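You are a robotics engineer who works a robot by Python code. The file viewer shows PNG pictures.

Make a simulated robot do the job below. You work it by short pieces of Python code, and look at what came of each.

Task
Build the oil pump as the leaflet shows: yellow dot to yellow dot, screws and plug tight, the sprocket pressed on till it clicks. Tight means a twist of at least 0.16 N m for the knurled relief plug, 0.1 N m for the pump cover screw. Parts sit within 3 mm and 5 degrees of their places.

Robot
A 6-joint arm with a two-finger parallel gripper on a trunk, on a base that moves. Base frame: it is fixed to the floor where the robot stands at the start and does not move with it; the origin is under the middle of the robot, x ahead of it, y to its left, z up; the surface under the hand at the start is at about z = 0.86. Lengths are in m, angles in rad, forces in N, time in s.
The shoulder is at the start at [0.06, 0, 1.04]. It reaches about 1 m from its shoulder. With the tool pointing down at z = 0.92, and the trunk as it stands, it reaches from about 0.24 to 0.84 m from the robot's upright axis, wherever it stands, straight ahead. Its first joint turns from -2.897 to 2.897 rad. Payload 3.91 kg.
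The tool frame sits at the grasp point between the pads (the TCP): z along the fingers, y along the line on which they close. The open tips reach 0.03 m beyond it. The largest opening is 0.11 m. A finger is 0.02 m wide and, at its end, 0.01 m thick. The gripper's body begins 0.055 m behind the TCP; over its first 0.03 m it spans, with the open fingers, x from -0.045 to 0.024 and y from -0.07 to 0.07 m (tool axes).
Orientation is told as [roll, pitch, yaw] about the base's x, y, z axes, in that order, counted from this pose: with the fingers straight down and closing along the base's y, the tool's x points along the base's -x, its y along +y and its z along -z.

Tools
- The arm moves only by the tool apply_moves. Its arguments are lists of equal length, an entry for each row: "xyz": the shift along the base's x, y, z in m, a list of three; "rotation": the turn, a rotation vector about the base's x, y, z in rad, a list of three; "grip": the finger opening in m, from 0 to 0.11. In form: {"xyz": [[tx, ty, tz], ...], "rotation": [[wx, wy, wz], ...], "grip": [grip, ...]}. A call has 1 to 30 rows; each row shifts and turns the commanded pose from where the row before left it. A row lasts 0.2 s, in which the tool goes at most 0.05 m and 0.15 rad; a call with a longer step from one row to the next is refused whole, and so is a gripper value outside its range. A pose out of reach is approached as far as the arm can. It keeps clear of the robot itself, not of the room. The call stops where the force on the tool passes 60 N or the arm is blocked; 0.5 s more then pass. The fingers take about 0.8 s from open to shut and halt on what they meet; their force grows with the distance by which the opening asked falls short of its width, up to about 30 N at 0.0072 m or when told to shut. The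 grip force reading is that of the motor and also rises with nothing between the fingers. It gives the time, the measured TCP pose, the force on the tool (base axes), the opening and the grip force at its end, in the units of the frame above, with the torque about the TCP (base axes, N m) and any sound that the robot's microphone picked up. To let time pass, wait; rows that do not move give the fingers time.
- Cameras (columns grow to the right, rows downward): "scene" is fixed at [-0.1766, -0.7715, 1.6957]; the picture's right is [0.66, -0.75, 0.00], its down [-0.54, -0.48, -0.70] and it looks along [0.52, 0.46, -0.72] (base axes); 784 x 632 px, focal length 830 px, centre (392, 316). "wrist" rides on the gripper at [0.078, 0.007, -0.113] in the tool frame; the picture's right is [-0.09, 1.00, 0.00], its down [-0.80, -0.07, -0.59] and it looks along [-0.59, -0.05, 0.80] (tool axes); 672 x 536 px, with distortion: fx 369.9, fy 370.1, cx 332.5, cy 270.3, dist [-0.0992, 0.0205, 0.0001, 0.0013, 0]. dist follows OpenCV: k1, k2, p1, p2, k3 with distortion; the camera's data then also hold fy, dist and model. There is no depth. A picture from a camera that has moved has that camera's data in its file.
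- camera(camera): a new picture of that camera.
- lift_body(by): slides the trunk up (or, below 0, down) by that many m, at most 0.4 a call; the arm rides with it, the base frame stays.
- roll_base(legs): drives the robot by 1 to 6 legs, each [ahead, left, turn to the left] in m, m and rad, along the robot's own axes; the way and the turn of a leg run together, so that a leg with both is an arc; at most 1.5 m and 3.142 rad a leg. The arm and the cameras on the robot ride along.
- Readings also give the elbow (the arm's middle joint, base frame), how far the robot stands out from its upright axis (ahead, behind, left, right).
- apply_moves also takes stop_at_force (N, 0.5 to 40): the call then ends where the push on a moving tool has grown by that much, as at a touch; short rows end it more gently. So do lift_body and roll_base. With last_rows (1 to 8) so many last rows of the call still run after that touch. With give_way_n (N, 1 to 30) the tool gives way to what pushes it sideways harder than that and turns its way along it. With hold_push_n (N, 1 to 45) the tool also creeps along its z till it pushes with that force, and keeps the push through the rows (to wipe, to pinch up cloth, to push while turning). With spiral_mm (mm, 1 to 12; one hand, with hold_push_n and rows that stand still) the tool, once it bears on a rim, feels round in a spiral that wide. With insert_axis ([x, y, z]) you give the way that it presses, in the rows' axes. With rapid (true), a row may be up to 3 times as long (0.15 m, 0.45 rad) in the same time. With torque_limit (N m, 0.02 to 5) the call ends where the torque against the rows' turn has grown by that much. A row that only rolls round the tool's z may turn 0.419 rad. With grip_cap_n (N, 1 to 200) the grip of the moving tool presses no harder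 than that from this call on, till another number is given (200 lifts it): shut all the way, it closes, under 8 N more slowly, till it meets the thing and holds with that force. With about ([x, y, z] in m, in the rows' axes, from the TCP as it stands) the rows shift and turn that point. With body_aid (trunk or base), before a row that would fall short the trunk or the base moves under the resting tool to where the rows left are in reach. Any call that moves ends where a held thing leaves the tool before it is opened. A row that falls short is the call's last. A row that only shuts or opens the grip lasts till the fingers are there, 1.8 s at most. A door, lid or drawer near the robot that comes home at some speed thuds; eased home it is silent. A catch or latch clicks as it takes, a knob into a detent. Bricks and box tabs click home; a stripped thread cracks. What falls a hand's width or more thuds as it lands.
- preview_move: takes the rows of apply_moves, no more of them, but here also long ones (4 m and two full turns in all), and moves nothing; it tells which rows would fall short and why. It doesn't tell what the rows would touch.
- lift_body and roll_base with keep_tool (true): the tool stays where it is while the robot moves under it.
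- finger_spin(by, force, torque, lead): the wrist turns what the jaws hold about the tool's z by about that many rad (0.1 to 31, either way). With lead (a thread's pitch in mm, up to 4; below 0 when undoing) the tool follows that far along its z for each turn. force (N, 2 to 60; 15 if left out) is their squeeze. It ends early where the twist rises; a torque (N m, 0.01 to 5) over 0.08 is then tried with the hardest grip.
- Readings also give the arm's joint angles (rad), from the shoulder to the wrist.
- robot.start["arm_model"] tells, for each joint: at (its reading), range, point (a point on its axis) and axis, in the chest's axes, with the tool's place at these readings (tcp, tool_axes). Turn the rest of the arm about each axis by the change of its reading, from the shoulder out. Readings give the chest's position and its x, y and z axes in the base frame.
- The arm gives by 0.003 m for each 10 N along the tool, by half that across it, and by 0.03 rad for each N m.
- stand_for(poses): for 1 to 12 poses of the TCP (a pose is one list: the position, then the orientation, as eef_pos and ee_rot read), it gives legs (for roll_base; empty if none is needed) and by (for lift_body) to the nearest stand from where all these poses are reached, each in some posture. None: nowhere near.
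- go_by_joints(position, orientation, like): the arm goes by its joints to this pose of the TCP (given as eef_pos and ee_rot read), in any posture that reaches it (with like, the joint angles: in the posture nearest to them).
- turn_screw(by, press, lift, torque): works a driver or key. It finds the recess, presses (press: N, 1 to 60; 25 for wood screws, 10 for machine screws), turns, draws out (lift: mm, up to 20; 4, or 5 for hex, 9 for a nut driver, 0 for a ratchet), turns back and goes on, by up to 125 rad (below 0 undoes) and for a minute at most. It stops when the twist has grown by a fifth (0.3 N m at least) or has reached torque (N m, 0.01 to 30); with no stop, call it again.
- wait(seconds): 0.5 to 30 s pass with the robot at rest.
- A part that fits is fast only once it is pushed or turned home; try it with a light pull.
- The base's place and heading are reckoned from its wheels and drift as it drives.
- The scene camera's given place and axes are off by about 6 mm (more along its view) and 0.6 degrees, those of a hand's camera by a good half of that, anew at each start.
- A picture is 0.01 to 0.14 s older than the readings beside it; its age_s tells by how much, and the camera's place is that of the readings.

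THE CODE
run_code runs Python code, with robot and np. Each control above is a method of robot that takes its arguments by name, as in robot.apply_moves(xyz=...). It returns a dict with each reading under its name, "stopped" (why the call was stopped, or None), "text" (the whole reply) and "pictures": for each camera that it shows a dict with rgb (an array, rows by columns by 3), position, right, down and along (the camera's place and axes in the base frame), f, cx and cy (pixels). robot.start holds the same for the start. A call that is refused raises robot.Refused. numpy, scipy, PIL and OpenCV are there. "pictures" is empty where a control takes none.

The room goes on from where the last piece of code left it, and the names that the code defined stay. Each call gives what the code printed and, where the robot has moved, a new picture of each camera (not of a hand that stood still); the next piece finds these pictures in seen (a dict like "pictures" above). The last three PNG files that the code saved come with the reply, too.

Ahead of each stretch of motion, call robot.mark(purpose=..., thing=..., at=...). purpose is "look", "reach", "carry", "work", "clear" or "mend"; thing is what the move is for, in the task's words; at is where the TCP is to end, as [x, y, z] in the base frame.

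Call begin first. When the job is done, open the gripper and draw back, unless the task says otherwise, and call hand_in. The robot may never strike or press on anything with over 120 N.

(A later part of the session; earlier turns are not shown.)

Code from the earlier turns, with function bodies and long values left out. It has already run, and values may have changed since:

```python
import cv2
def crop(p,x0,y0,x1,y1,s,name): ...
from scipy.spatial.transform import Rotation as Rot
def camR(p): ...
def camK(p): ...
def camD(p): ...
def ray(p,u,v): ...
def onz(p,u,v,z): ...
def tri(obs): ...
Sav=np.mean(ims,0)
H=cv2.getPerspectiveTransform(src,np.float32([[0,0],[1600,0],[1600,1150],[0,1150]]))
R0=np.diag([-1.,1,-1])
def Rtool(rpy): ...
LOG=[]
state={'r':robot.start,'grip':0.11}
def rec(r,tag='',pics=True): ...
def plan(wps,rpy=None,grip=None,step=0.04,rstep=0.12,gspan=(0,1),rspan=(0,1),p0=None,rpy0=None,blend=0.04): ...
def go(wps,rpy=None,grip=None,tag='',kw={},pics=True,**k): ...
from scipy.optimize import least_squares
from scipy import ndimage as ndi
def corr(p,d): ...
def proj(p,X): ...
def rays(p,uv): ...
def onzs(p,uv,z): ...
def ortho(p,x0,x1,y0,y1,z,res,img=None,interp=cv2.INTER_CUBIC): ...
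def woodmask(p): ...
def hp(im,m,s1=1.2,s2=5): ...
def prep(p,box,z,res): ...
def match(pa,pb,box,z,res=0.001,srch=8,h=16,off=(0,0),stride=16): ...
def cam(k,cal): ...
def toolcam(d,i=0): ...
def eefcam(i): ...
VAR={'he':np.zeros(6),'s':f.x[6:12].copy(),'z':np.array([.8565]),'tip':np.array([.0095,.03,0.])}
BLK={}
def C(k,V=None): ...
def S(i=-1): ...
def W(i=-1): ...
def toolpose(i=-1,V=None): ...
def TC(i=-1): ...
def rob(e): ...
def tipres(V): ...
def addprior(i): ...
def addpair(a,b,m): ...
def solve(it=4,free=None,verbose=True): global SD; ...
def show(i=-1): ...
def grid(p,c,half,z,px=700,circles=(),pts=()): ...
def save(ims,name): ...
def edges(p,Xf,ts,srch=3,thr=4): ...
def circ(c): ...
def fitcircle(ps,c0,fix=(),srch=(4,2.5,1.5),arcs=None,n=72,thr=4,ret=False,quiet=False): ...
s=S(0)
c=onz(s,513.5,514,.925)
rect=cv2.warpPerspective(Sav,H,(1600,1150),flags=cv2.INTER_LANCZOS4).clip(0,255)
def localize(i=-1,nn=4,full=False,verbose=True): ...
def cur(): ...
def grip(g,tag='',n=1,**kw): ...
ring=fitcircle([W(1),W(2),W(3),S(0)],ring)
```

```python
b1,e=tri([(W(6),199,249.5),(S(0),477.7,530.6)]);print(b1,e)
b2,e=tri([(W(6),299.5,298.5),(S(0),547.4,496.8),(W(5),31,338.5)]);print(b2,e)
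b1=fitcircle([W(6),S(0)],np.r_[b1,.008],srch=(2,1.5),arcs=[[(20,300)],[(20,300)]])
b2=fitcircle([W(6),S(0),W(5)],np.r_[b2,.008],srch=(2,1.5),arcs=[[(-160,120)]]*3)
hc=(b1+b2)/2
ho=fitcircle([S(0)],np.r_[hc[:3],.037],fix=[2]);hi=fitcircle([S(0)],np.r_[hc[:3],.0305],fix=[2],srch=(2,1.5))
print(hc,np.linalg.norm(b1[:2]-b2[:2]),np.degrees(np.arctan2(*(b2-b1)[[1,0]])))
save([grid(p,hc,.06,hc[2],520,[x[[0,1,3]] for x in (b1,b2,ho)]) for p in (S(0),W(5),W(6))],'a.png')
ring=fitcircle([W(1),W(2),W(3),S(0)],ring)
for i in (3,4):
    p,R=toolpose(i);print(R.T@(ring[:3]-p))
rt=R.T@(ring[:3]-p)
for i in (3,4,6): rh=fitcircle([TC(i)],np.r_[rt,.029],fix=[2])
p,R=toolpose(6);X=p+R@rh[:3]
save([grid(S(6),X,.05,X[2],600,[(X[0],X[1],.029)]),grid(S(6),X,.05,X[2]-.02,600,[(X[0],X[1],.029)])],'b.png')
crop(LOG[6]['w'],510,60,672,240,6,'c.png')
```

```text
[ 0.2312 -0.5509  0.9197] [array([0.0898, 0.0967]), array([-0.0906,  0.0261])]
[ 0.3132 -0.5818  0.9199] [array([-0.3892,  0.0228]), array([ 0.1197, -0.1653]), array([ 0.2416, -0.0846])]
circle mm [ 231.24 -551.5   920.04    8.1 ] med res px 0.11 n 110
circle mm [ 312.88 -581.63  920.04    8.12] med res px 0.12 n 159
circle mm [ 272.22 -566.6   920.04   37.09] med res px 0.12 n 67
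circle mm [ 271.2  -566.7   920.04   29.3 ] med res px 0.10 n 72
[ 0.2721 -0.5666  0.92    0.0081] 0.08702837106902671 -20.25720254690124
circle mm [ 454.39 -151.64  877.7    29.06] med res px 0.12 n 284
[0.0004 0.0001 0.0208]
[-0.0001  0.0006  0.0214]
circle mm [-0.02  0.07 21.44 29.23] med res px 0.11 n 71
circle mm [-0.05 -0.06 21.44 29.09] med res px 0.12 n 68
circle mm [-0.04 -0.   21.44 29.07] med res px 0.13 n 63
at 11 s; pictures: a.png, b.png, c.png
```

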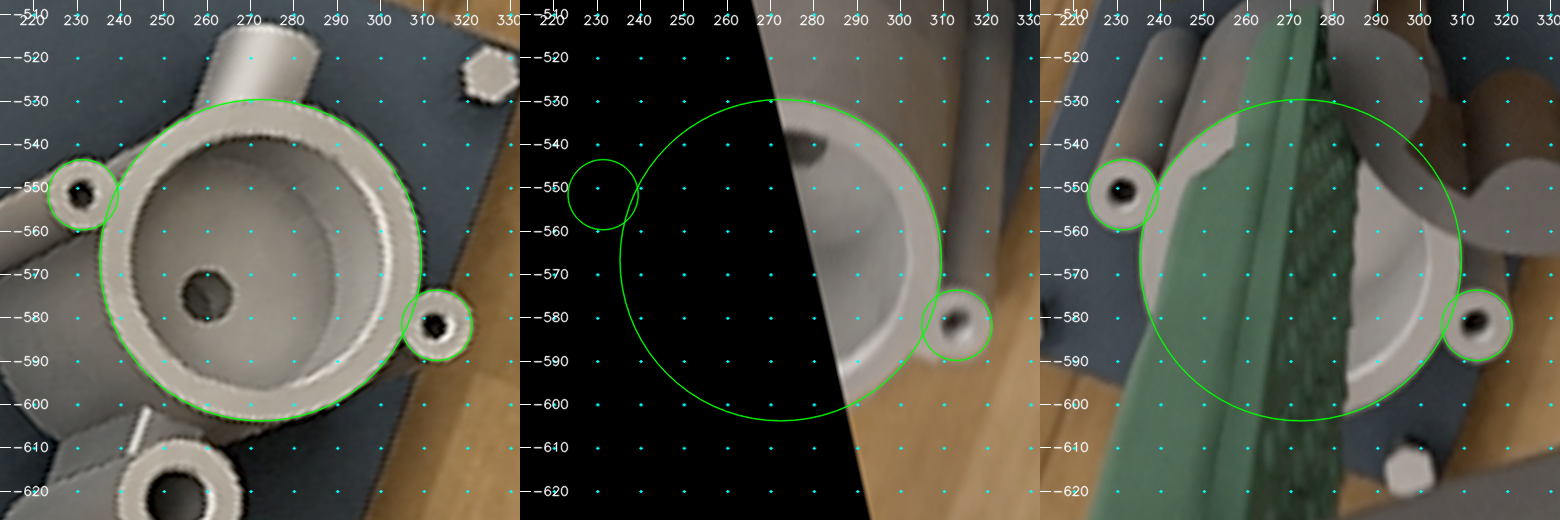

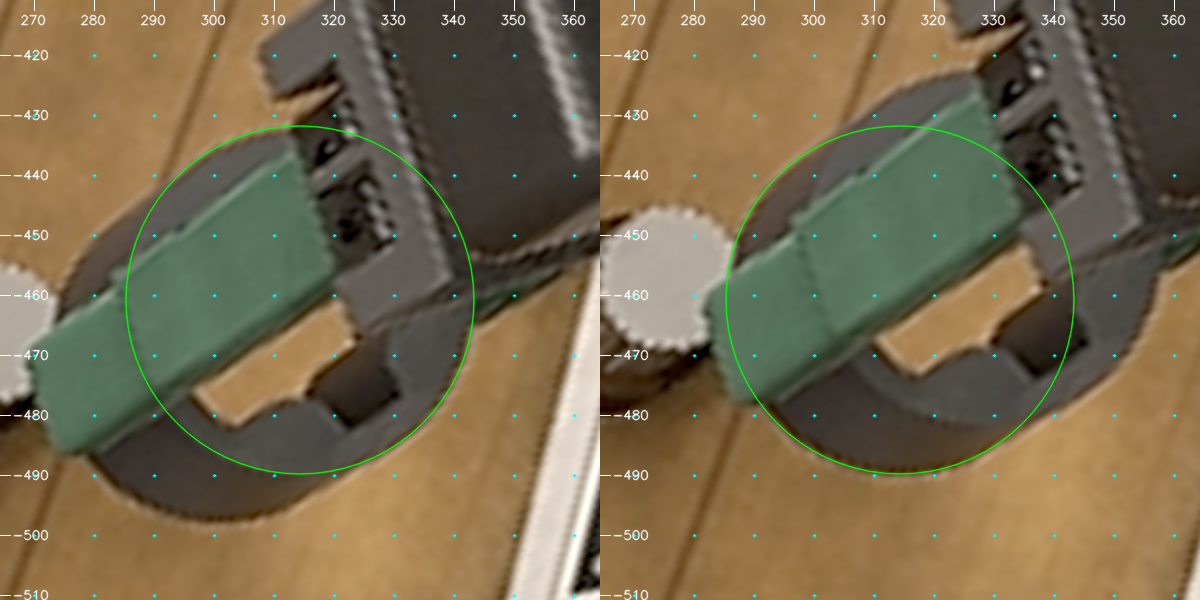

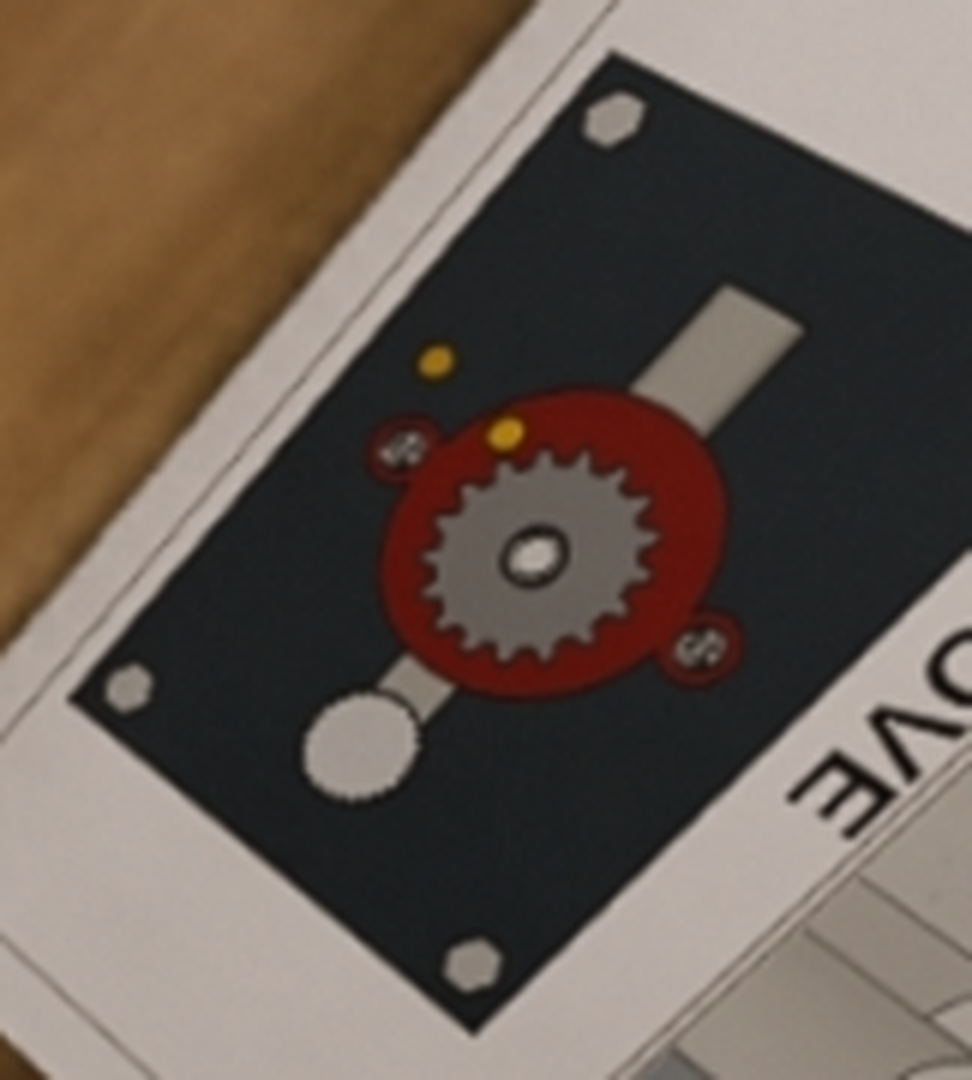

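```python
CMD=dict(p=np.array([.3144,-.461,1.0342]),e=np.array([.0005,-.005,-1.254]))
def go(wps,rpy=None,grip=None,tag='',kw={},pics=True,**k):
    rows=plan(wps,rpy,grip,p0=CMD['p'],rpy0=CMD['e'],**k)
    n=len(rows['grip'])
    for i in range(0,n,30):
        r=robot.apply_moves(**{a:b[i:i+30] for a,b in rows.items()},**kw)
        state['grip']=rows['grip'][min(i+30,n)-1]
        if r['stopped']: break
    rec(r,tag,pics)
    if r['stopped']:
        print(r['text']);resync()
    else:
        CMD['p']=np.array(wps[-1],float)
        if rpy is not None: CMD['e']=np.array(rpy,float)
    if pics: LOG[-1]['cmd']=(CMD['p'].copy(),CMD['e'].copy())
    return r
def resync():
    p,e=cur();e=e.copy();e[2]+=2*np.pi*np.round((CMD['e'][2]-e[2])/(2*np.pi));CMD['p'],CMD['e']=p,e
r=go([[.2721,-.5666,1.01],[.2721,-.5666,.9665]],[0,0,-1.568],None,'ring over pocket',rspan=(0,.8),step=.03,blend=.03)
localize(full=True)
b1=fitcircle([W(6),S(0),W(7)],b1,srch=(2,1.5),arcs=[[(20,300)]]*3)
b2=fitcircle([W(6),S(0),W(5),W(7)],b2,srch=(2,1.5),arcs=[[(-160,120)]]*4)
ho=fitcircle([S(0)],ho,fix=[2])
save([grid(p,hc,.06,hc[2],750,[x[[0,1,3]] for x in (b1,b2,ho)]) for p in (S(7),W(7))],'a.png')
```

```text
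[7] ring over pocket t=12.5 pos=[0.2697, -0.5665, 0.9662] rot=[-0.004, 0.0, -1.565] F=[-0.2, -0.4, -2.6] T=[0.02, -0.01, 0.0] gap=0.0573 gf=30.2 stopped=None
   extra {"joints allow a turn about the tool's z of": [2.443, -3.316]}
he [-0.0009 -0.0029 -0.0044 -0.0082 -0.0007 -0.0005] sd [0.0002 0.0006 0.0012 0.0007 0.0008 0.0009] z [0.8581] [0.0014] tip [0.0095 0.0303 0.0005] s [ 0.0064 -0.0017  0.0155  0.0027  0.0087 -0.0104]
matches {'s': (17, 0.25), 6: (17, 0.12)}
view 7 tool [ 0.2698 -0.5662  0.966 ] [-0.0015 -0.0001 -1.5632] minus reading [0.239  0.2245 0.2771]
circle mm [ 230.8  -551.6   920.11    8.1 ] med res px 0.12 n 165
circle mm [ 312.52 -581.8   920.09    8.11] med res px 0.12 n 175
circle mm [ 271.91 -566.74  920.04   37.11] med res px 0.13 n 67
at 12 s; pictures: scene, wrist, a.png
```

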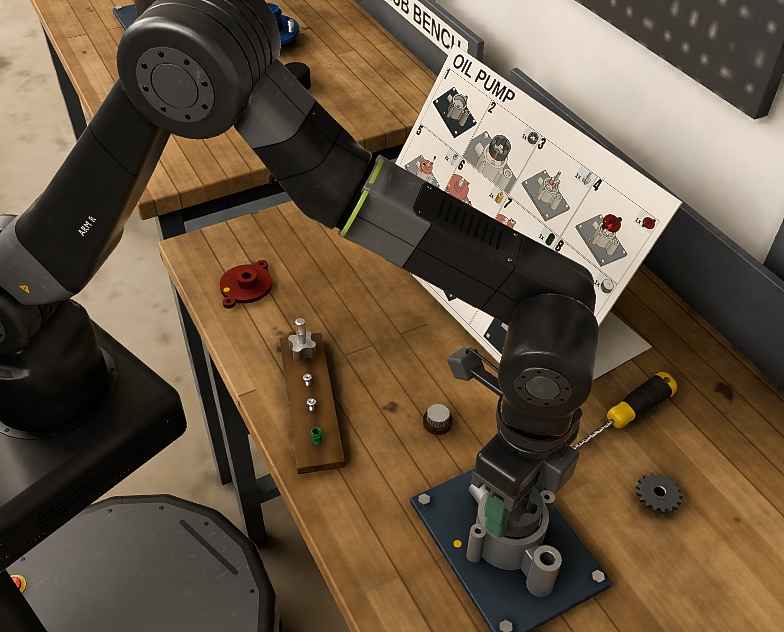

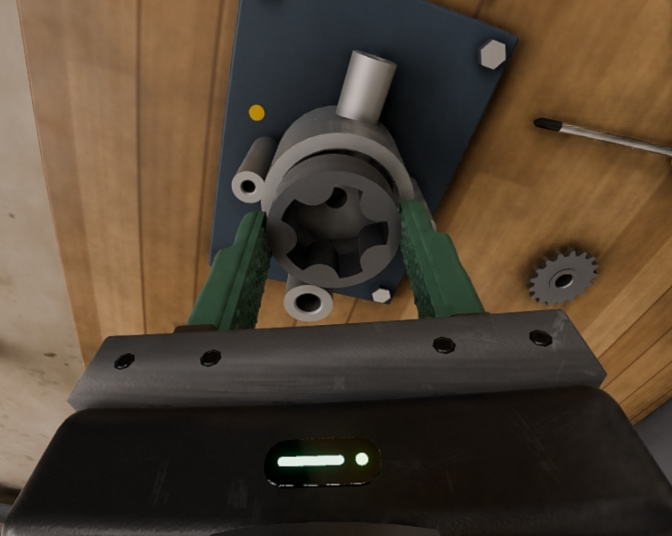

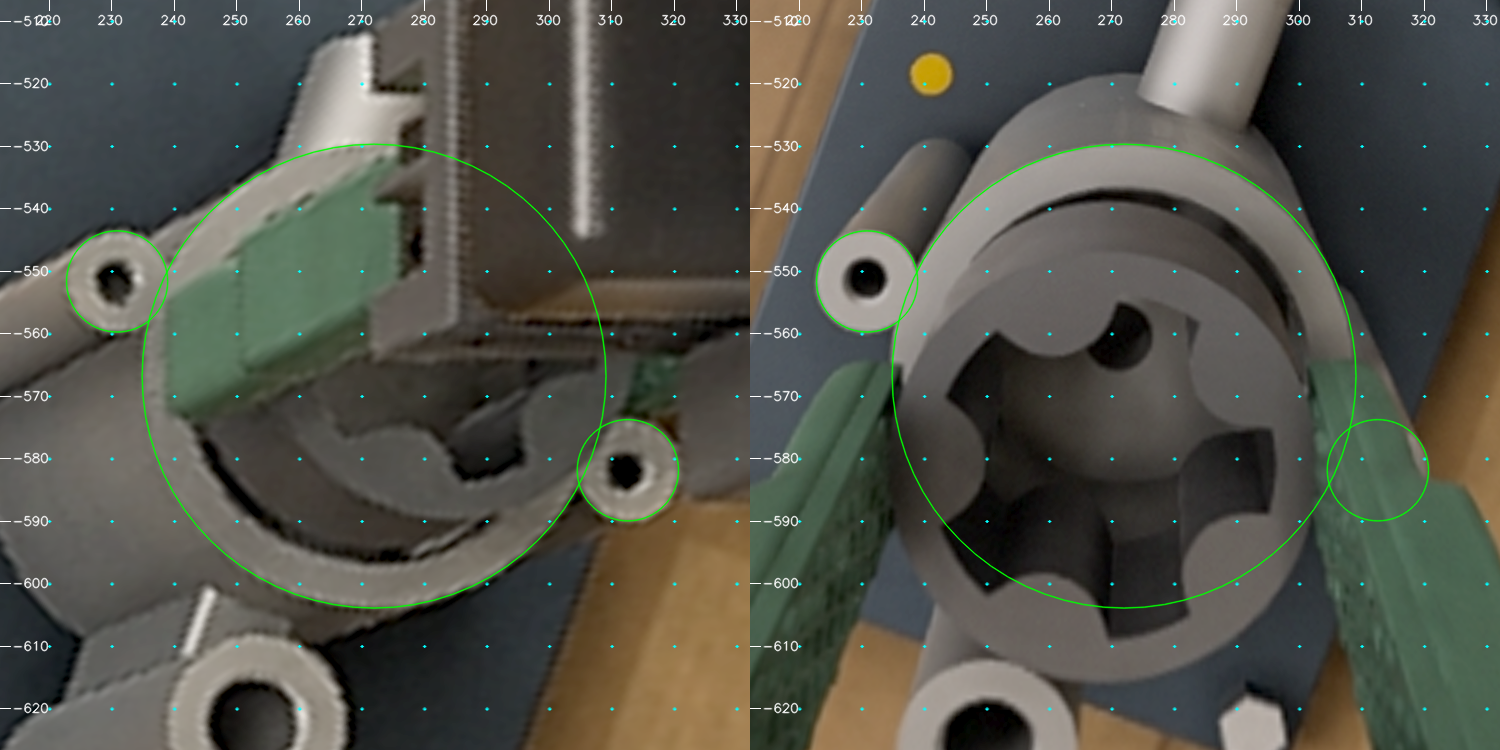

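```python
rel=fitcircle([S(0),W(7)],[.2535,-.6215,.92,.014])
for n_,c in dict(b1=b1,b2=b2,ho=ho,rel=rel).items(): VAR[n_]=c.copy()
def lm(name,i,arcs=[(0,360)],srch=2,n=60,thr=10):
    if i!='s': i%=len(LOG)
    ts=np.concatenate([np.radians(np.arange(a0,a1,360/n)) for a0,a1 in arcs])
    e=edges(C(i),circ(VAR[name]),ts,srch,thr)
    if not e: print('no edges',name,i);return
    BLK['c',name,i]=([name,i],lambda V:((proj(C(i,V),circ(V[name])(e[0]))-e[1])*e[2]).sum(1)/.3,True)
for i in ('s',6,7): lm('b1',i,[(20,300)])
for i in ('s',6,5): lm('b2',i,[(-160,120)])
lm('ho','s');lm('ho',7,[(15,140)]);lm('ho',5,[(0,85)]);lm('rel','s');lm('rel',7)
solve(6);p,e=show()
for n_ in ('b1','b2','ho','rel'): print(n_,VAR[n_]*1000)
def held(pt,i=-1):
    p,R=toolpose(i);return p+R@np.array(pt)
hc=(VAR['b1']+VAR['b2']+2*VAR['ho'])[:3]/4
bot=held([0,0,.0412]);print(bot,hc)
d=hc-bot;d[2]+=.0012
r=go([CMD['p']+d],None,None,'ring at rim',step=.003)
localize();lm('b1',-1,[(20,300)]);lm('ho',-1,[(15,140)]);lm('rel',-1);solve(5,free=[len(LOG)-1]);show();print((held([0,0,.0412])-hc)*1000)
```

```text
circle mm [ 254.36 -621.98  917.97   14.22] med res px 0.12 n 87
he [-0.0009 -0.0028 -0.0045 -0.0079 -0.0007 -0.0005] sd [0.0002 0.0006 0.0012 0.0006 0.0008 0.0009] z [0.8582] [0.0014] tip [0.0095 0.0303 0.0005] s [ 0.0061 -0.0013  0.0157  0.0031  0.009  -0.0107]
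view 7 tool [ 0.2699 -0.5662  0.966 ] [-0.002  -0.0001 -1.5633] minus reading [0.3185 0.261  0.2722]
b1 [ 230.7941 -551.5489  920.113     8.0953]
b2 [ 312.4805 -581.7259  920.1961    8.1173]
ho [ 271.6784 -566.7351  920.1176   37.0821]
rel [ 254.3174 -621.8711  917.8566   14.216 ]
[ 0.2698 -0.5662  0.9248] [ 0.2717 -0.5667  0.9201]
[8] ring at rim t=13.2 pos=[0.2736, -0.5667, 0.9624] rot=[-0.004, 0.001, -1.573] F=[-0.2, 0.4, -2.2] T=[-0.03, -0.01, -0.02] gap=0.0573 gf=30.2 stopped=None
   extra {"joints allow a turn about the tool's z of": [2.443, -3.491]}
matches {'s': (13, 0.13), 7: (23, 0.17), 6: (15, 0.18)}
view 8 tool [ 0.273  -0.5674  0.9626] [-0.0026  0.0008 -1.5723] minus reading [-0.1618 -0.0758  0.5108]
view 8 tool [ 0.273  -0.5674  0.9626] [-0.0028  0.0008 -1.5722] minus reading [-0.1476 -0.1128  0.5436]
[ 1.2274 -0.718   1.248 ]
at 13 s; pictures: scene, wrist
```

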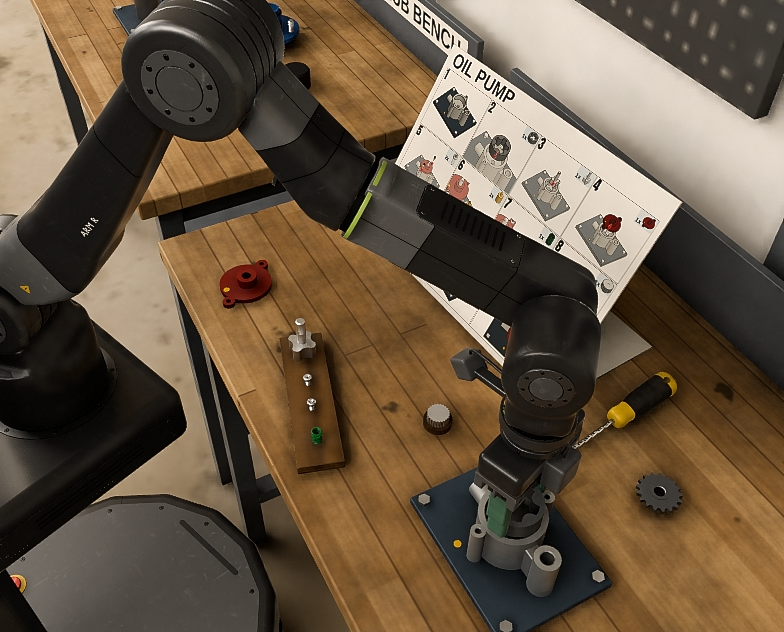

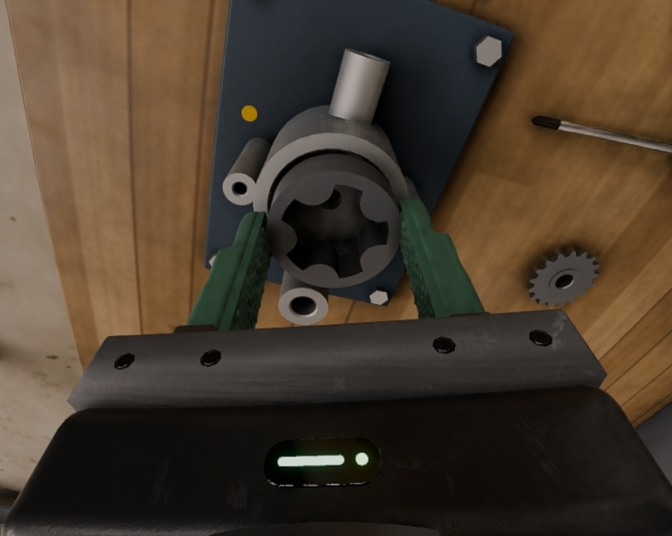

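```python
a=CMD['p']+[-.0010,.0006,-.001];b=a.copy();b[2]=CMD['p'][2]-(.9626-.9520)
r=go([a,b],None,None,'ring in',step=.003,blend=.001,kw=dict(stop_at_force=8))
localize();lm('b1',-1,[(20,300)]);lm('ho',-1,[(15,140)]);solve(5,free=[len(LOG)-1]);show();print((held([0,0,.0412])-hc)*1000,CMD)
```

```text
[9] ring in t=14.7 pos=[0.2727, -0.5667, 0.9517] rot=[-0.004, 0.001, -1.573] F=[-0.6, -0.3, -1.2] T=[0.0, -0.02, 0.0] gap=0.0573 gf=29.6 stopped=None
   extra {"joints allow a turn about the tool's z of": [2.443, -3.491]}
matches {'s': (13, 0.14), 8: (25, 0.28), 7: (25, 0.31), 6: (13, 0.2)}
view 9 tool [ 0.272  -0.5669  0.9524] [-0.0025  0.0005 -1.5712] minus reading [ 0.07    0.3204 -0.219 ]
view 9 tool [ 0.2721 -0.5667  0.9523] [-0.0027 -0.0001 -1.5715] minus reading [ 0.1548  0.4686 -0.2603]
[ 0.3042 -0.0378 -9.0148] {'p': array([ 0.273 , -0.5665,  0.9524]), 'e': array([ 0.   ,  0.   , -1.568])}
at 15 s; pictures: scene, wrist
```

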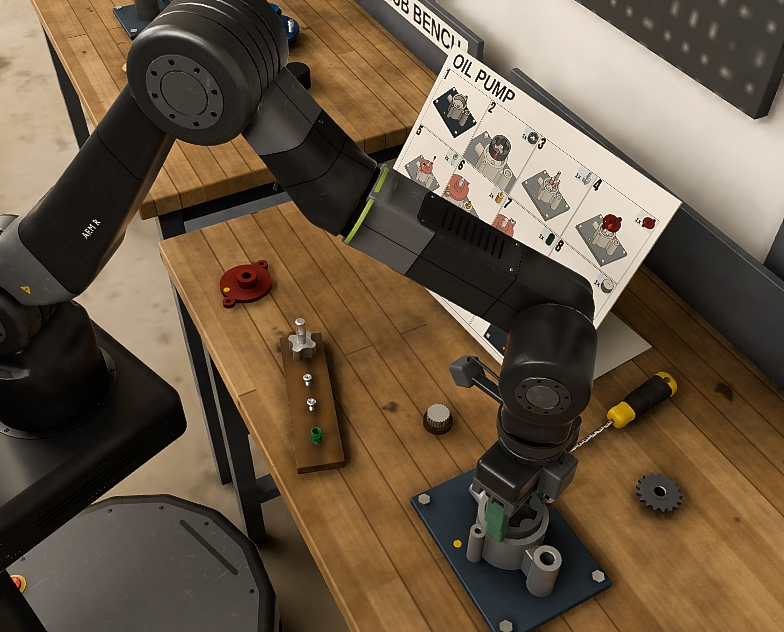

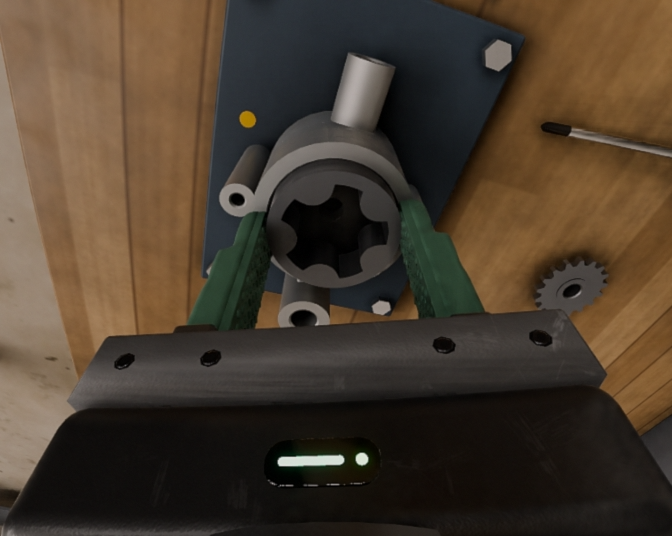

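```python
robot.mark(purpose='clear',thing='outer rotor',at=[0.272,-0.567,0.952])
r=grip(0.066,'ring released',n=2);LOG[-1]['nomatch']=True
st,e=tri([(W(2),62/2.2,40/2.2),(S(0),300,321.5),(W(1),102,4)]);print(st,e)
lb,e=tri([(W(2),160/2.2,92/2.2),(S(0),200+448/4,230+462/4)]);print(lb,e)
save([grid(p,st,.03,lb[2],520) for p in (S(0),W(1),W(2))],'a.png')
save([grid(p,st,.015,st[2],520) for p in (S(0),W(1),W(2))],'b.png')
crop(LOG[2]['w'],0,0,170,90,8,'c.png')
```

```text
[10] ring released t=15.6 pos=[0.273, -0.5663, 0.9516] rot=[0.0, 0.001, -1.574] F=[-0.7, 0.0, 1.5] T=[0.01, -0.03, -0.01] gap=0.0663 gf=0.1 stopped=None
   extra {'mean force': [-0.78, -0.01, 1.0], "joints allow a turn about the tool's z of": [2.443, -3.491]}
[ 0.3117 -0.2064  0.9279] [array([1.3893, 2.5827]), array([ 0.441 , -0.1947]), array([-0.4836, -2.8351])]
[ 0.316 -0.22   0.889] [array([-0.0348, -0.2109]), array([ 0.0698, -0.0182])]
at 16 s; pictures: scene, wrist, a.png, b.png, c.png
```

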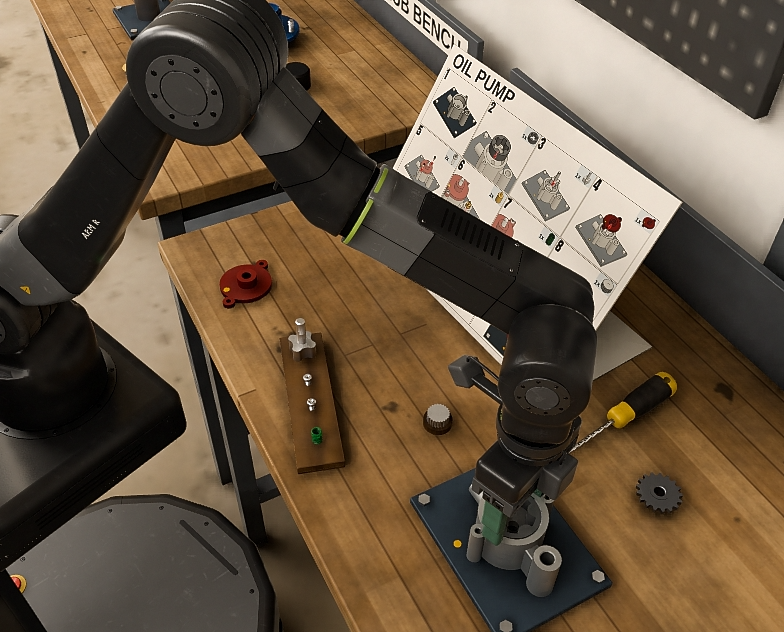

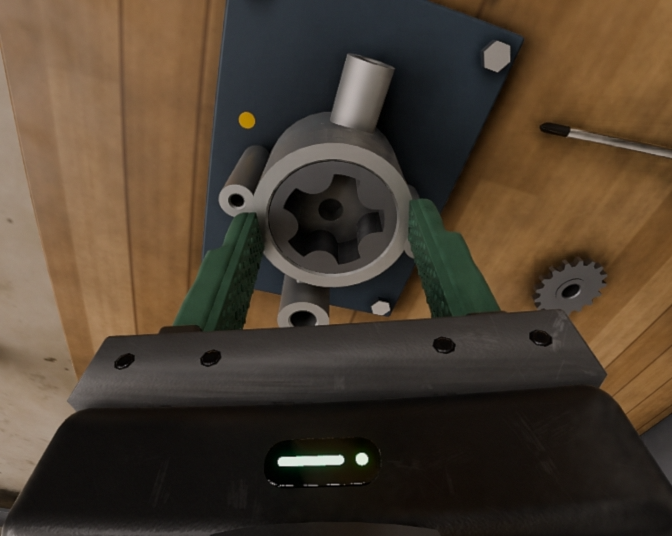

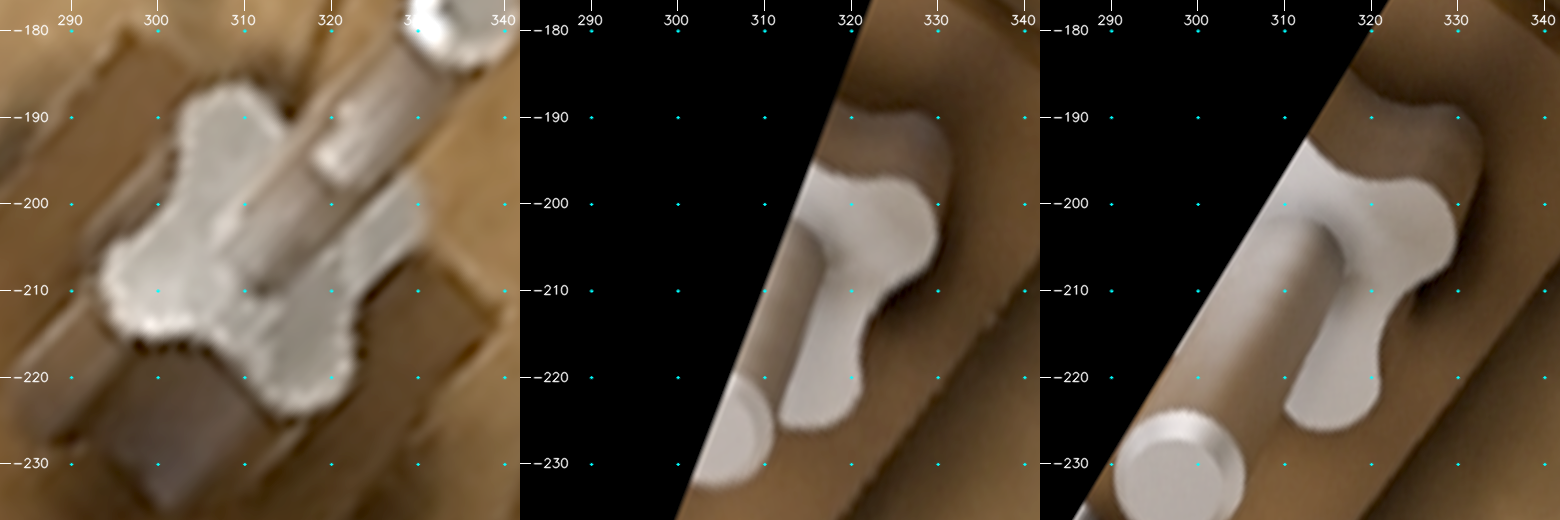

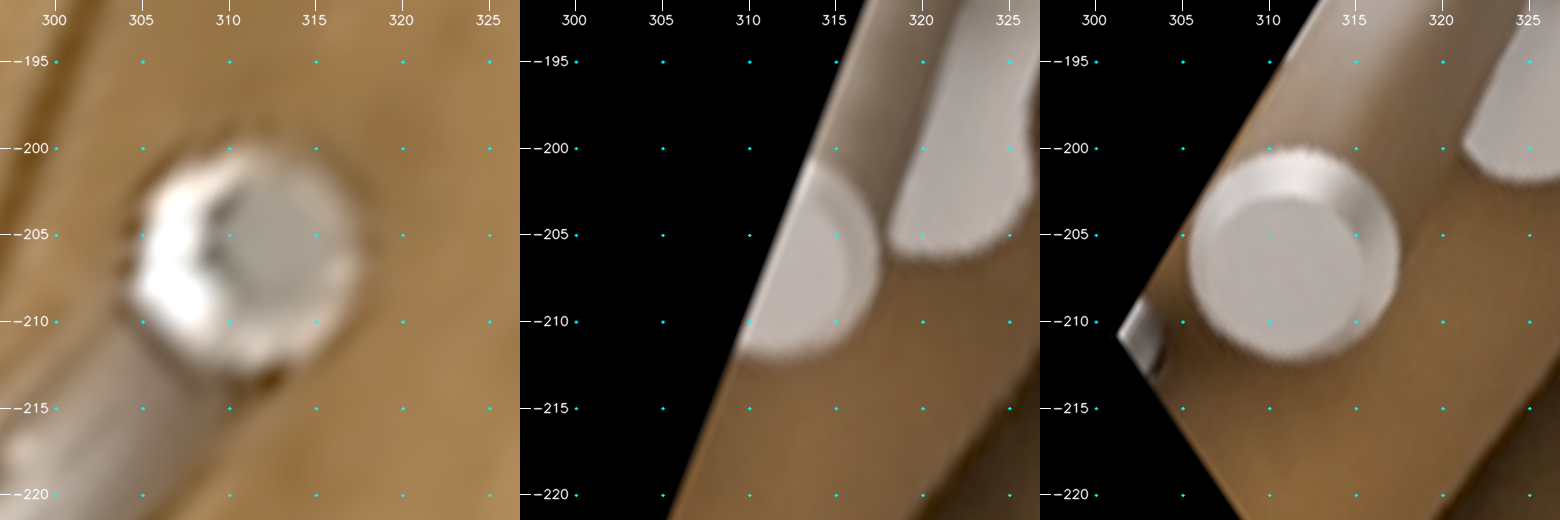

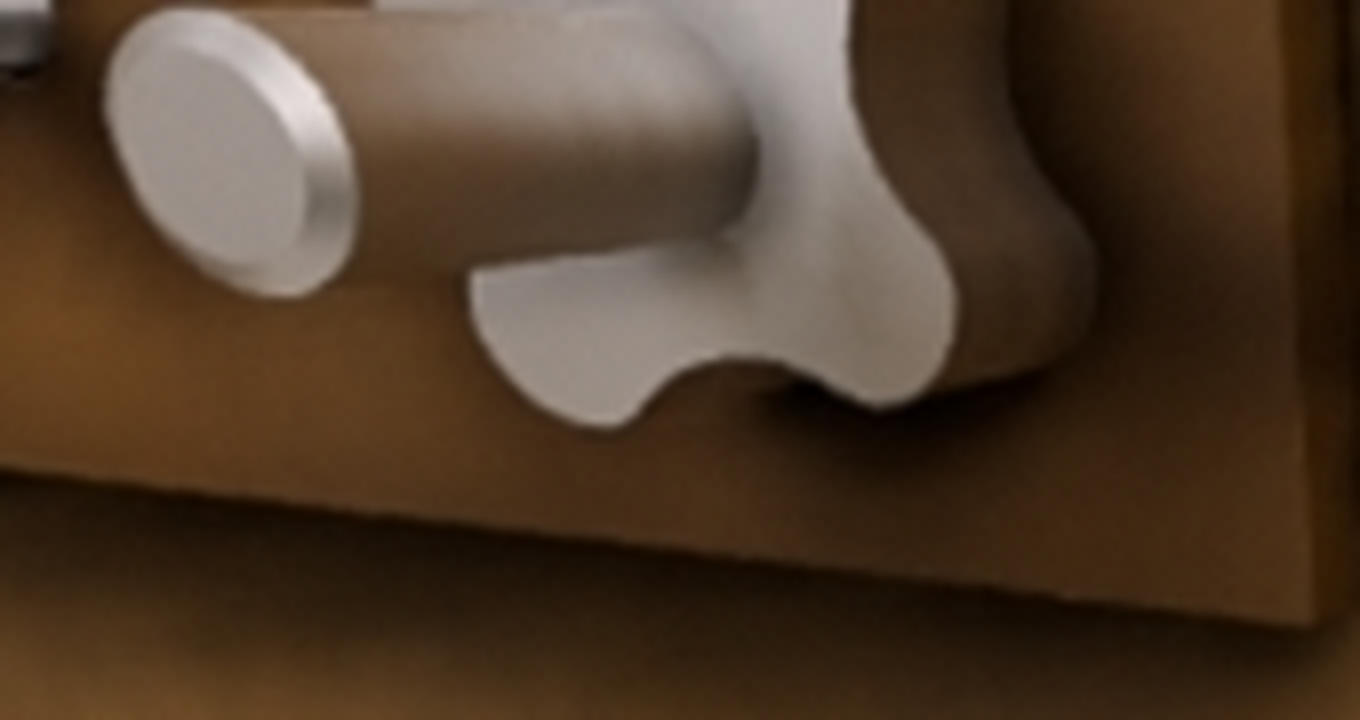

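```python
localize();lm('b1',-1,[(20,300)]);lm('ho',-1,[(15,140),(215,235),(275,315)]);solve(5,free=[len(LOG)-1])
robot.mark(purpose='reach',thing='inner rotor',at=[0.3115,-0.206,0.930])
r=go([[.275,-.555,1.03],[.3115,-.225,1.03],[.3115,-.206,.985]],[0,0,-.9],0.04,'above inner rotor',rspan=(.1,.9),gspan=(.2,.8),step=.048,blend=.06)
localize(full=True)
sh=fitcircle([W(2),W(11),S(0)],[.3114,-.2061,.9275,.006],srch=(2,1.5))
save([grid(p,sh,.025,.8905,520) for p in (S(0),W(11),W(2))],'a.png')
save([grid(W(10),hc,.04,.9195,750),grid(W(10),hc,.02,.8995,750)],'b.png')
```

```text
matches {'s': (12, 0.14), 9: (21, 0.15), 8: (21, 0.14), 7: (22, 0.16), 6: (10, 0.11)}
view 10 tool [ 0.2722 -0.5664  0.9522] [ 0.0004  0.0007 -1.5714] minus reading [-0.0415 -0.024   0.0409]
[11] above inner rotor t=18.8 pos=[0.3111, -0.2074, 0.9851] rot=[0.001, -0.002, -0.898] F=[0.0, -0.3, -0.9] T=[0.0, 0.0, 0.01] gap=0.0411 gf=0.1 stopped=None
   extra {"joints allow a turn about the tool's z of": [2.618, -3.316]}
he [-0.0009 -0.0029 -0.0044 -0.0082 -0.0006 -0.0004] sd [0.0002 0.0006 0.0011 0.0005 0.0007 0.0008] z [0.8578] [0.0013] tip [0.0095 0.0302 0.0005] s [ 0.0059 -0.001   0.0155  0.0032  0.0092 -0.0106]
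matches {'s': (37, 0.15), 5: (37, 0.19), 2: (23, 0.21), 3: (12, 0.2), 1: (31, 0.21)}
view 11 tool [ 0.3114 -0.2074  0.9857] [ 0.0009 -0.0021 -0.8978] minus reading [-0.0241 -0.1446  0.7598]
circle mm [ 311.4  -206.23  927.43    6.05] med res px 0.12 n 204
at 19 s; pictures: scene, wrist, a.png, b.png
```

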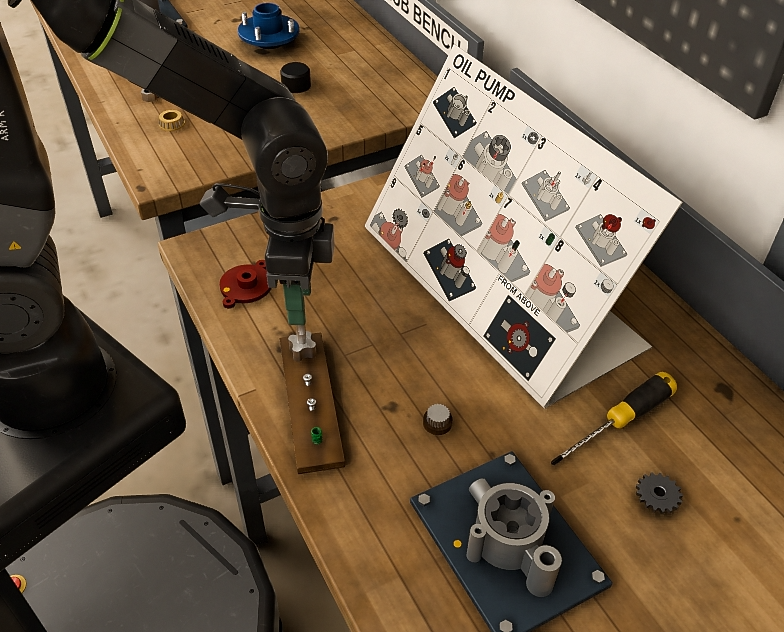

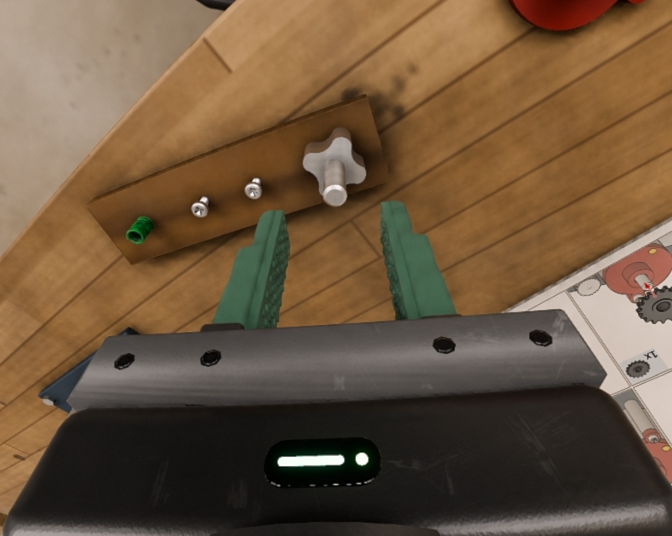

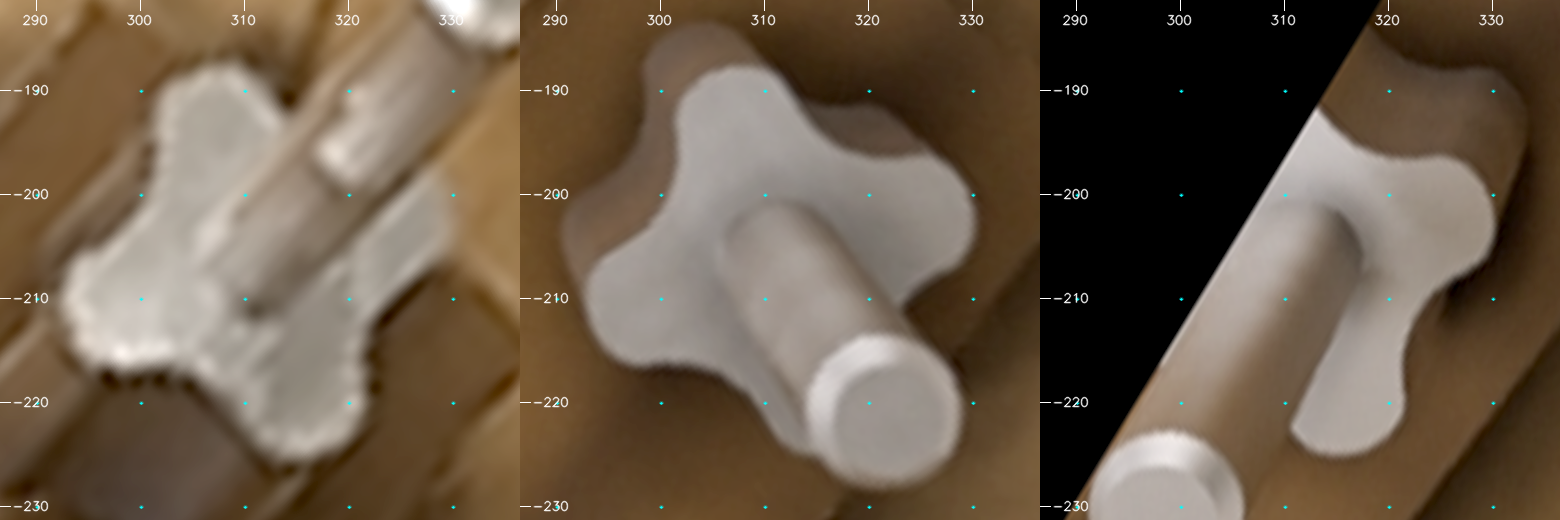

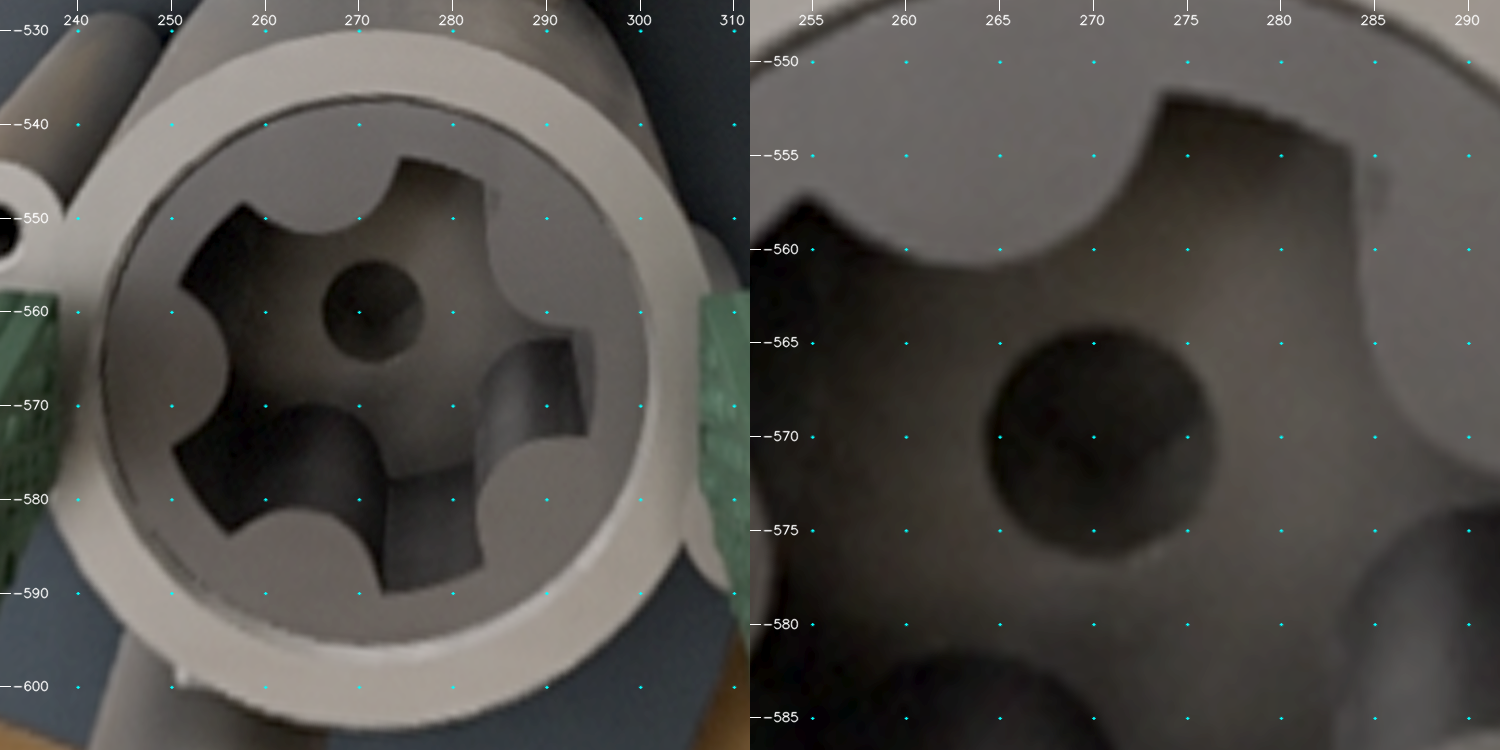

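```python
def fitcurve(ps,model,c0,arcs,srch=(3,2,1.5),n=90,thr=6,fix=(),scale=None):
    c=np.array(c0,float);fr=[i for i in range(len(c)) if i not in fix]
    for sr in srch:
        E=[edges(p,model(c),np.concatenate([np.radians(np.arange(a0,a1,360/n)) for a0,a1 in a]),sr,thr) for p,a in zip(ps,arcs)]
        def rs(x):
            cc=c.copy();cc[fr]=x
            return np.concatenate([((proj(p,model(cc)(e[0]))-e[1])*e[2]).sum(1) for p,e in zip(ps,E) if e])
        ff=least_squares(rs,c[fr],loss='cauchy',f_scale=.3 if sr<3 else 1,x_scale='jac');c[fr]=ff.x
    print('fit',np.round(c*1000,2),'res %.2f n %d'%(np.median(abs(ff.fun)),len(ff.fun)));return c
def lobes(c):
    def fn(t):
        r=c[4]+c[5]*np.cos(4*(t-c[3]))+c[6]*np.cos(8*(t-c[3]))+c[7]*np.cos(12*(t-c[3]));return np.c_[c[0]+r*np.cos(t),c[1]+r*np.sin(t),np.full(len(t),c[2])]
    return fn
ir=fitcurve([W(11),W(2),S(0)],lobes,[.3114,-.2062,.8905,np.radians(14),.0155,.0037,0,0],[[(-15,270)],[(-85,75)],[(75,370)]])
print(np.degrees(ir[3]))
hole=fitcircle([W(10),S(0)],[.2704,-.5703,.8995,.0062],srch=(2,1.5))
hc=(VAR['b1']+VAR['b2']+2*VAR['ho'])[:3]/4;print(hc,hole[:3]-hc)
r=go([[.3116,-.2058,.930]],None,0.024,'at shaft',step=.025)
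localize()
```

```text
fit [ 311.4  -206.35  890.36  303.69   15.69    3.73    0.12   -0.35] res 0.12 n 186
17.400362346234594
circle mm [ 270.39 -570.12  899.83    6.19] med res px 0.11 n 144
[ 0.2716 -0.5669  0.9198] [-0.0012 -0.0032 -0.02  ]
[12] at shaft t=20.2 pos=[0.3111, -0.2066, 0.93] rot=[-0.001, 0.003, -0.898] F=[0.2, 0.2, 0.6] T=[-0.03, 0.05, 0.02] gap=0.0232 gf=0.0 stopped=None
   extra {"joints allow a turn about the tool's z of": [2.618, -3.316]}
matches {'s': (22, 0.12), 11: (38, 0.1), 3: (9, 0.14), 2: (14, 0.13), 5: (11, 0.14)}
view 12 tool [ 0.3117 -0.207   0.9301] [-0.0006  0.0036 -0.8982] minus reading [0.4124 0.1372 0.0648]
at 20 s; pictures: scene, wrist
```

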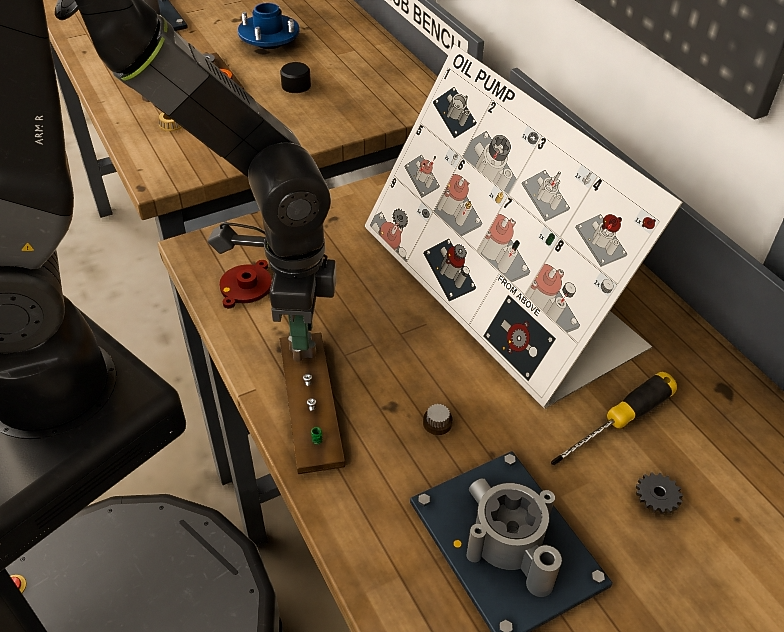

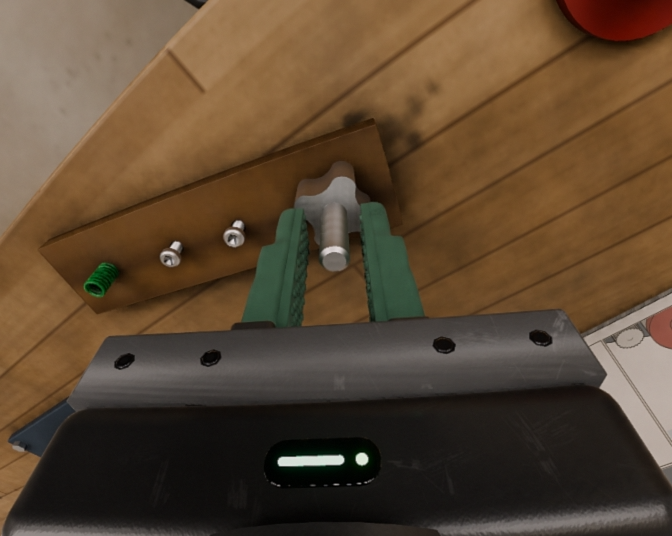

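```python
r=grip(0.0,'shaft gripped');LOG[-1]['nomatch']=True
localize()
pts=lobes(ir)(np.radians(np.arange(0,360,5)))[:,:2]
save([grid(p,sh,.025,ir[2],520,pts=pts) for p in (W(11),W(12),W(13))],'a.png')
for i in (12,13):
    c=fitcircle([W(i)],sh,fix=[2],srch=(2,1.5));p,R=toolpose(i);print(R.T@(c[:3]-p)*1000)
crop(LOG[12]['w'],60,200,280,320,7,'b.png')
```

```text
[13] shaft gripped t=20.8 pos=[0.3109, -0.2072, 0.9305] rot=[-0.001, 0.005, -0.898] F=[-0.1, 0.0, 0.7] T=[0.01, 0.0, -0.02] gap=0.0116 gf=30.5 stopped=None
   extra {'mean force': [0.39, -0.53, -0.23], "joints allow a turn about the tool's z of": [2.618, -3.316]}
matches {'s': (21, 0.1), 12: (37, 0.14), 11: (37, 0.19), 3: (10, 0.25), 2: (16, 0.22)}
view 13 tool [ 0.3121 -0.2076  0.9303] [-0.0005  0.0046 -0.8979] minus reading [ 1.0544  0.2468 -0.4354]
circle mm [ 311.47 -206.23  927.43    6.  ] med res px 0.22 n 64
[0.7474 0.3208 2.6604]
circle mm [ 311.44 -206.98  927.43    6.01] med res px 0.14 n 57
[ 0.8414 -0.107   2.8414]
at 21 s; pictures: scene, wrist, a.png, b.png
```

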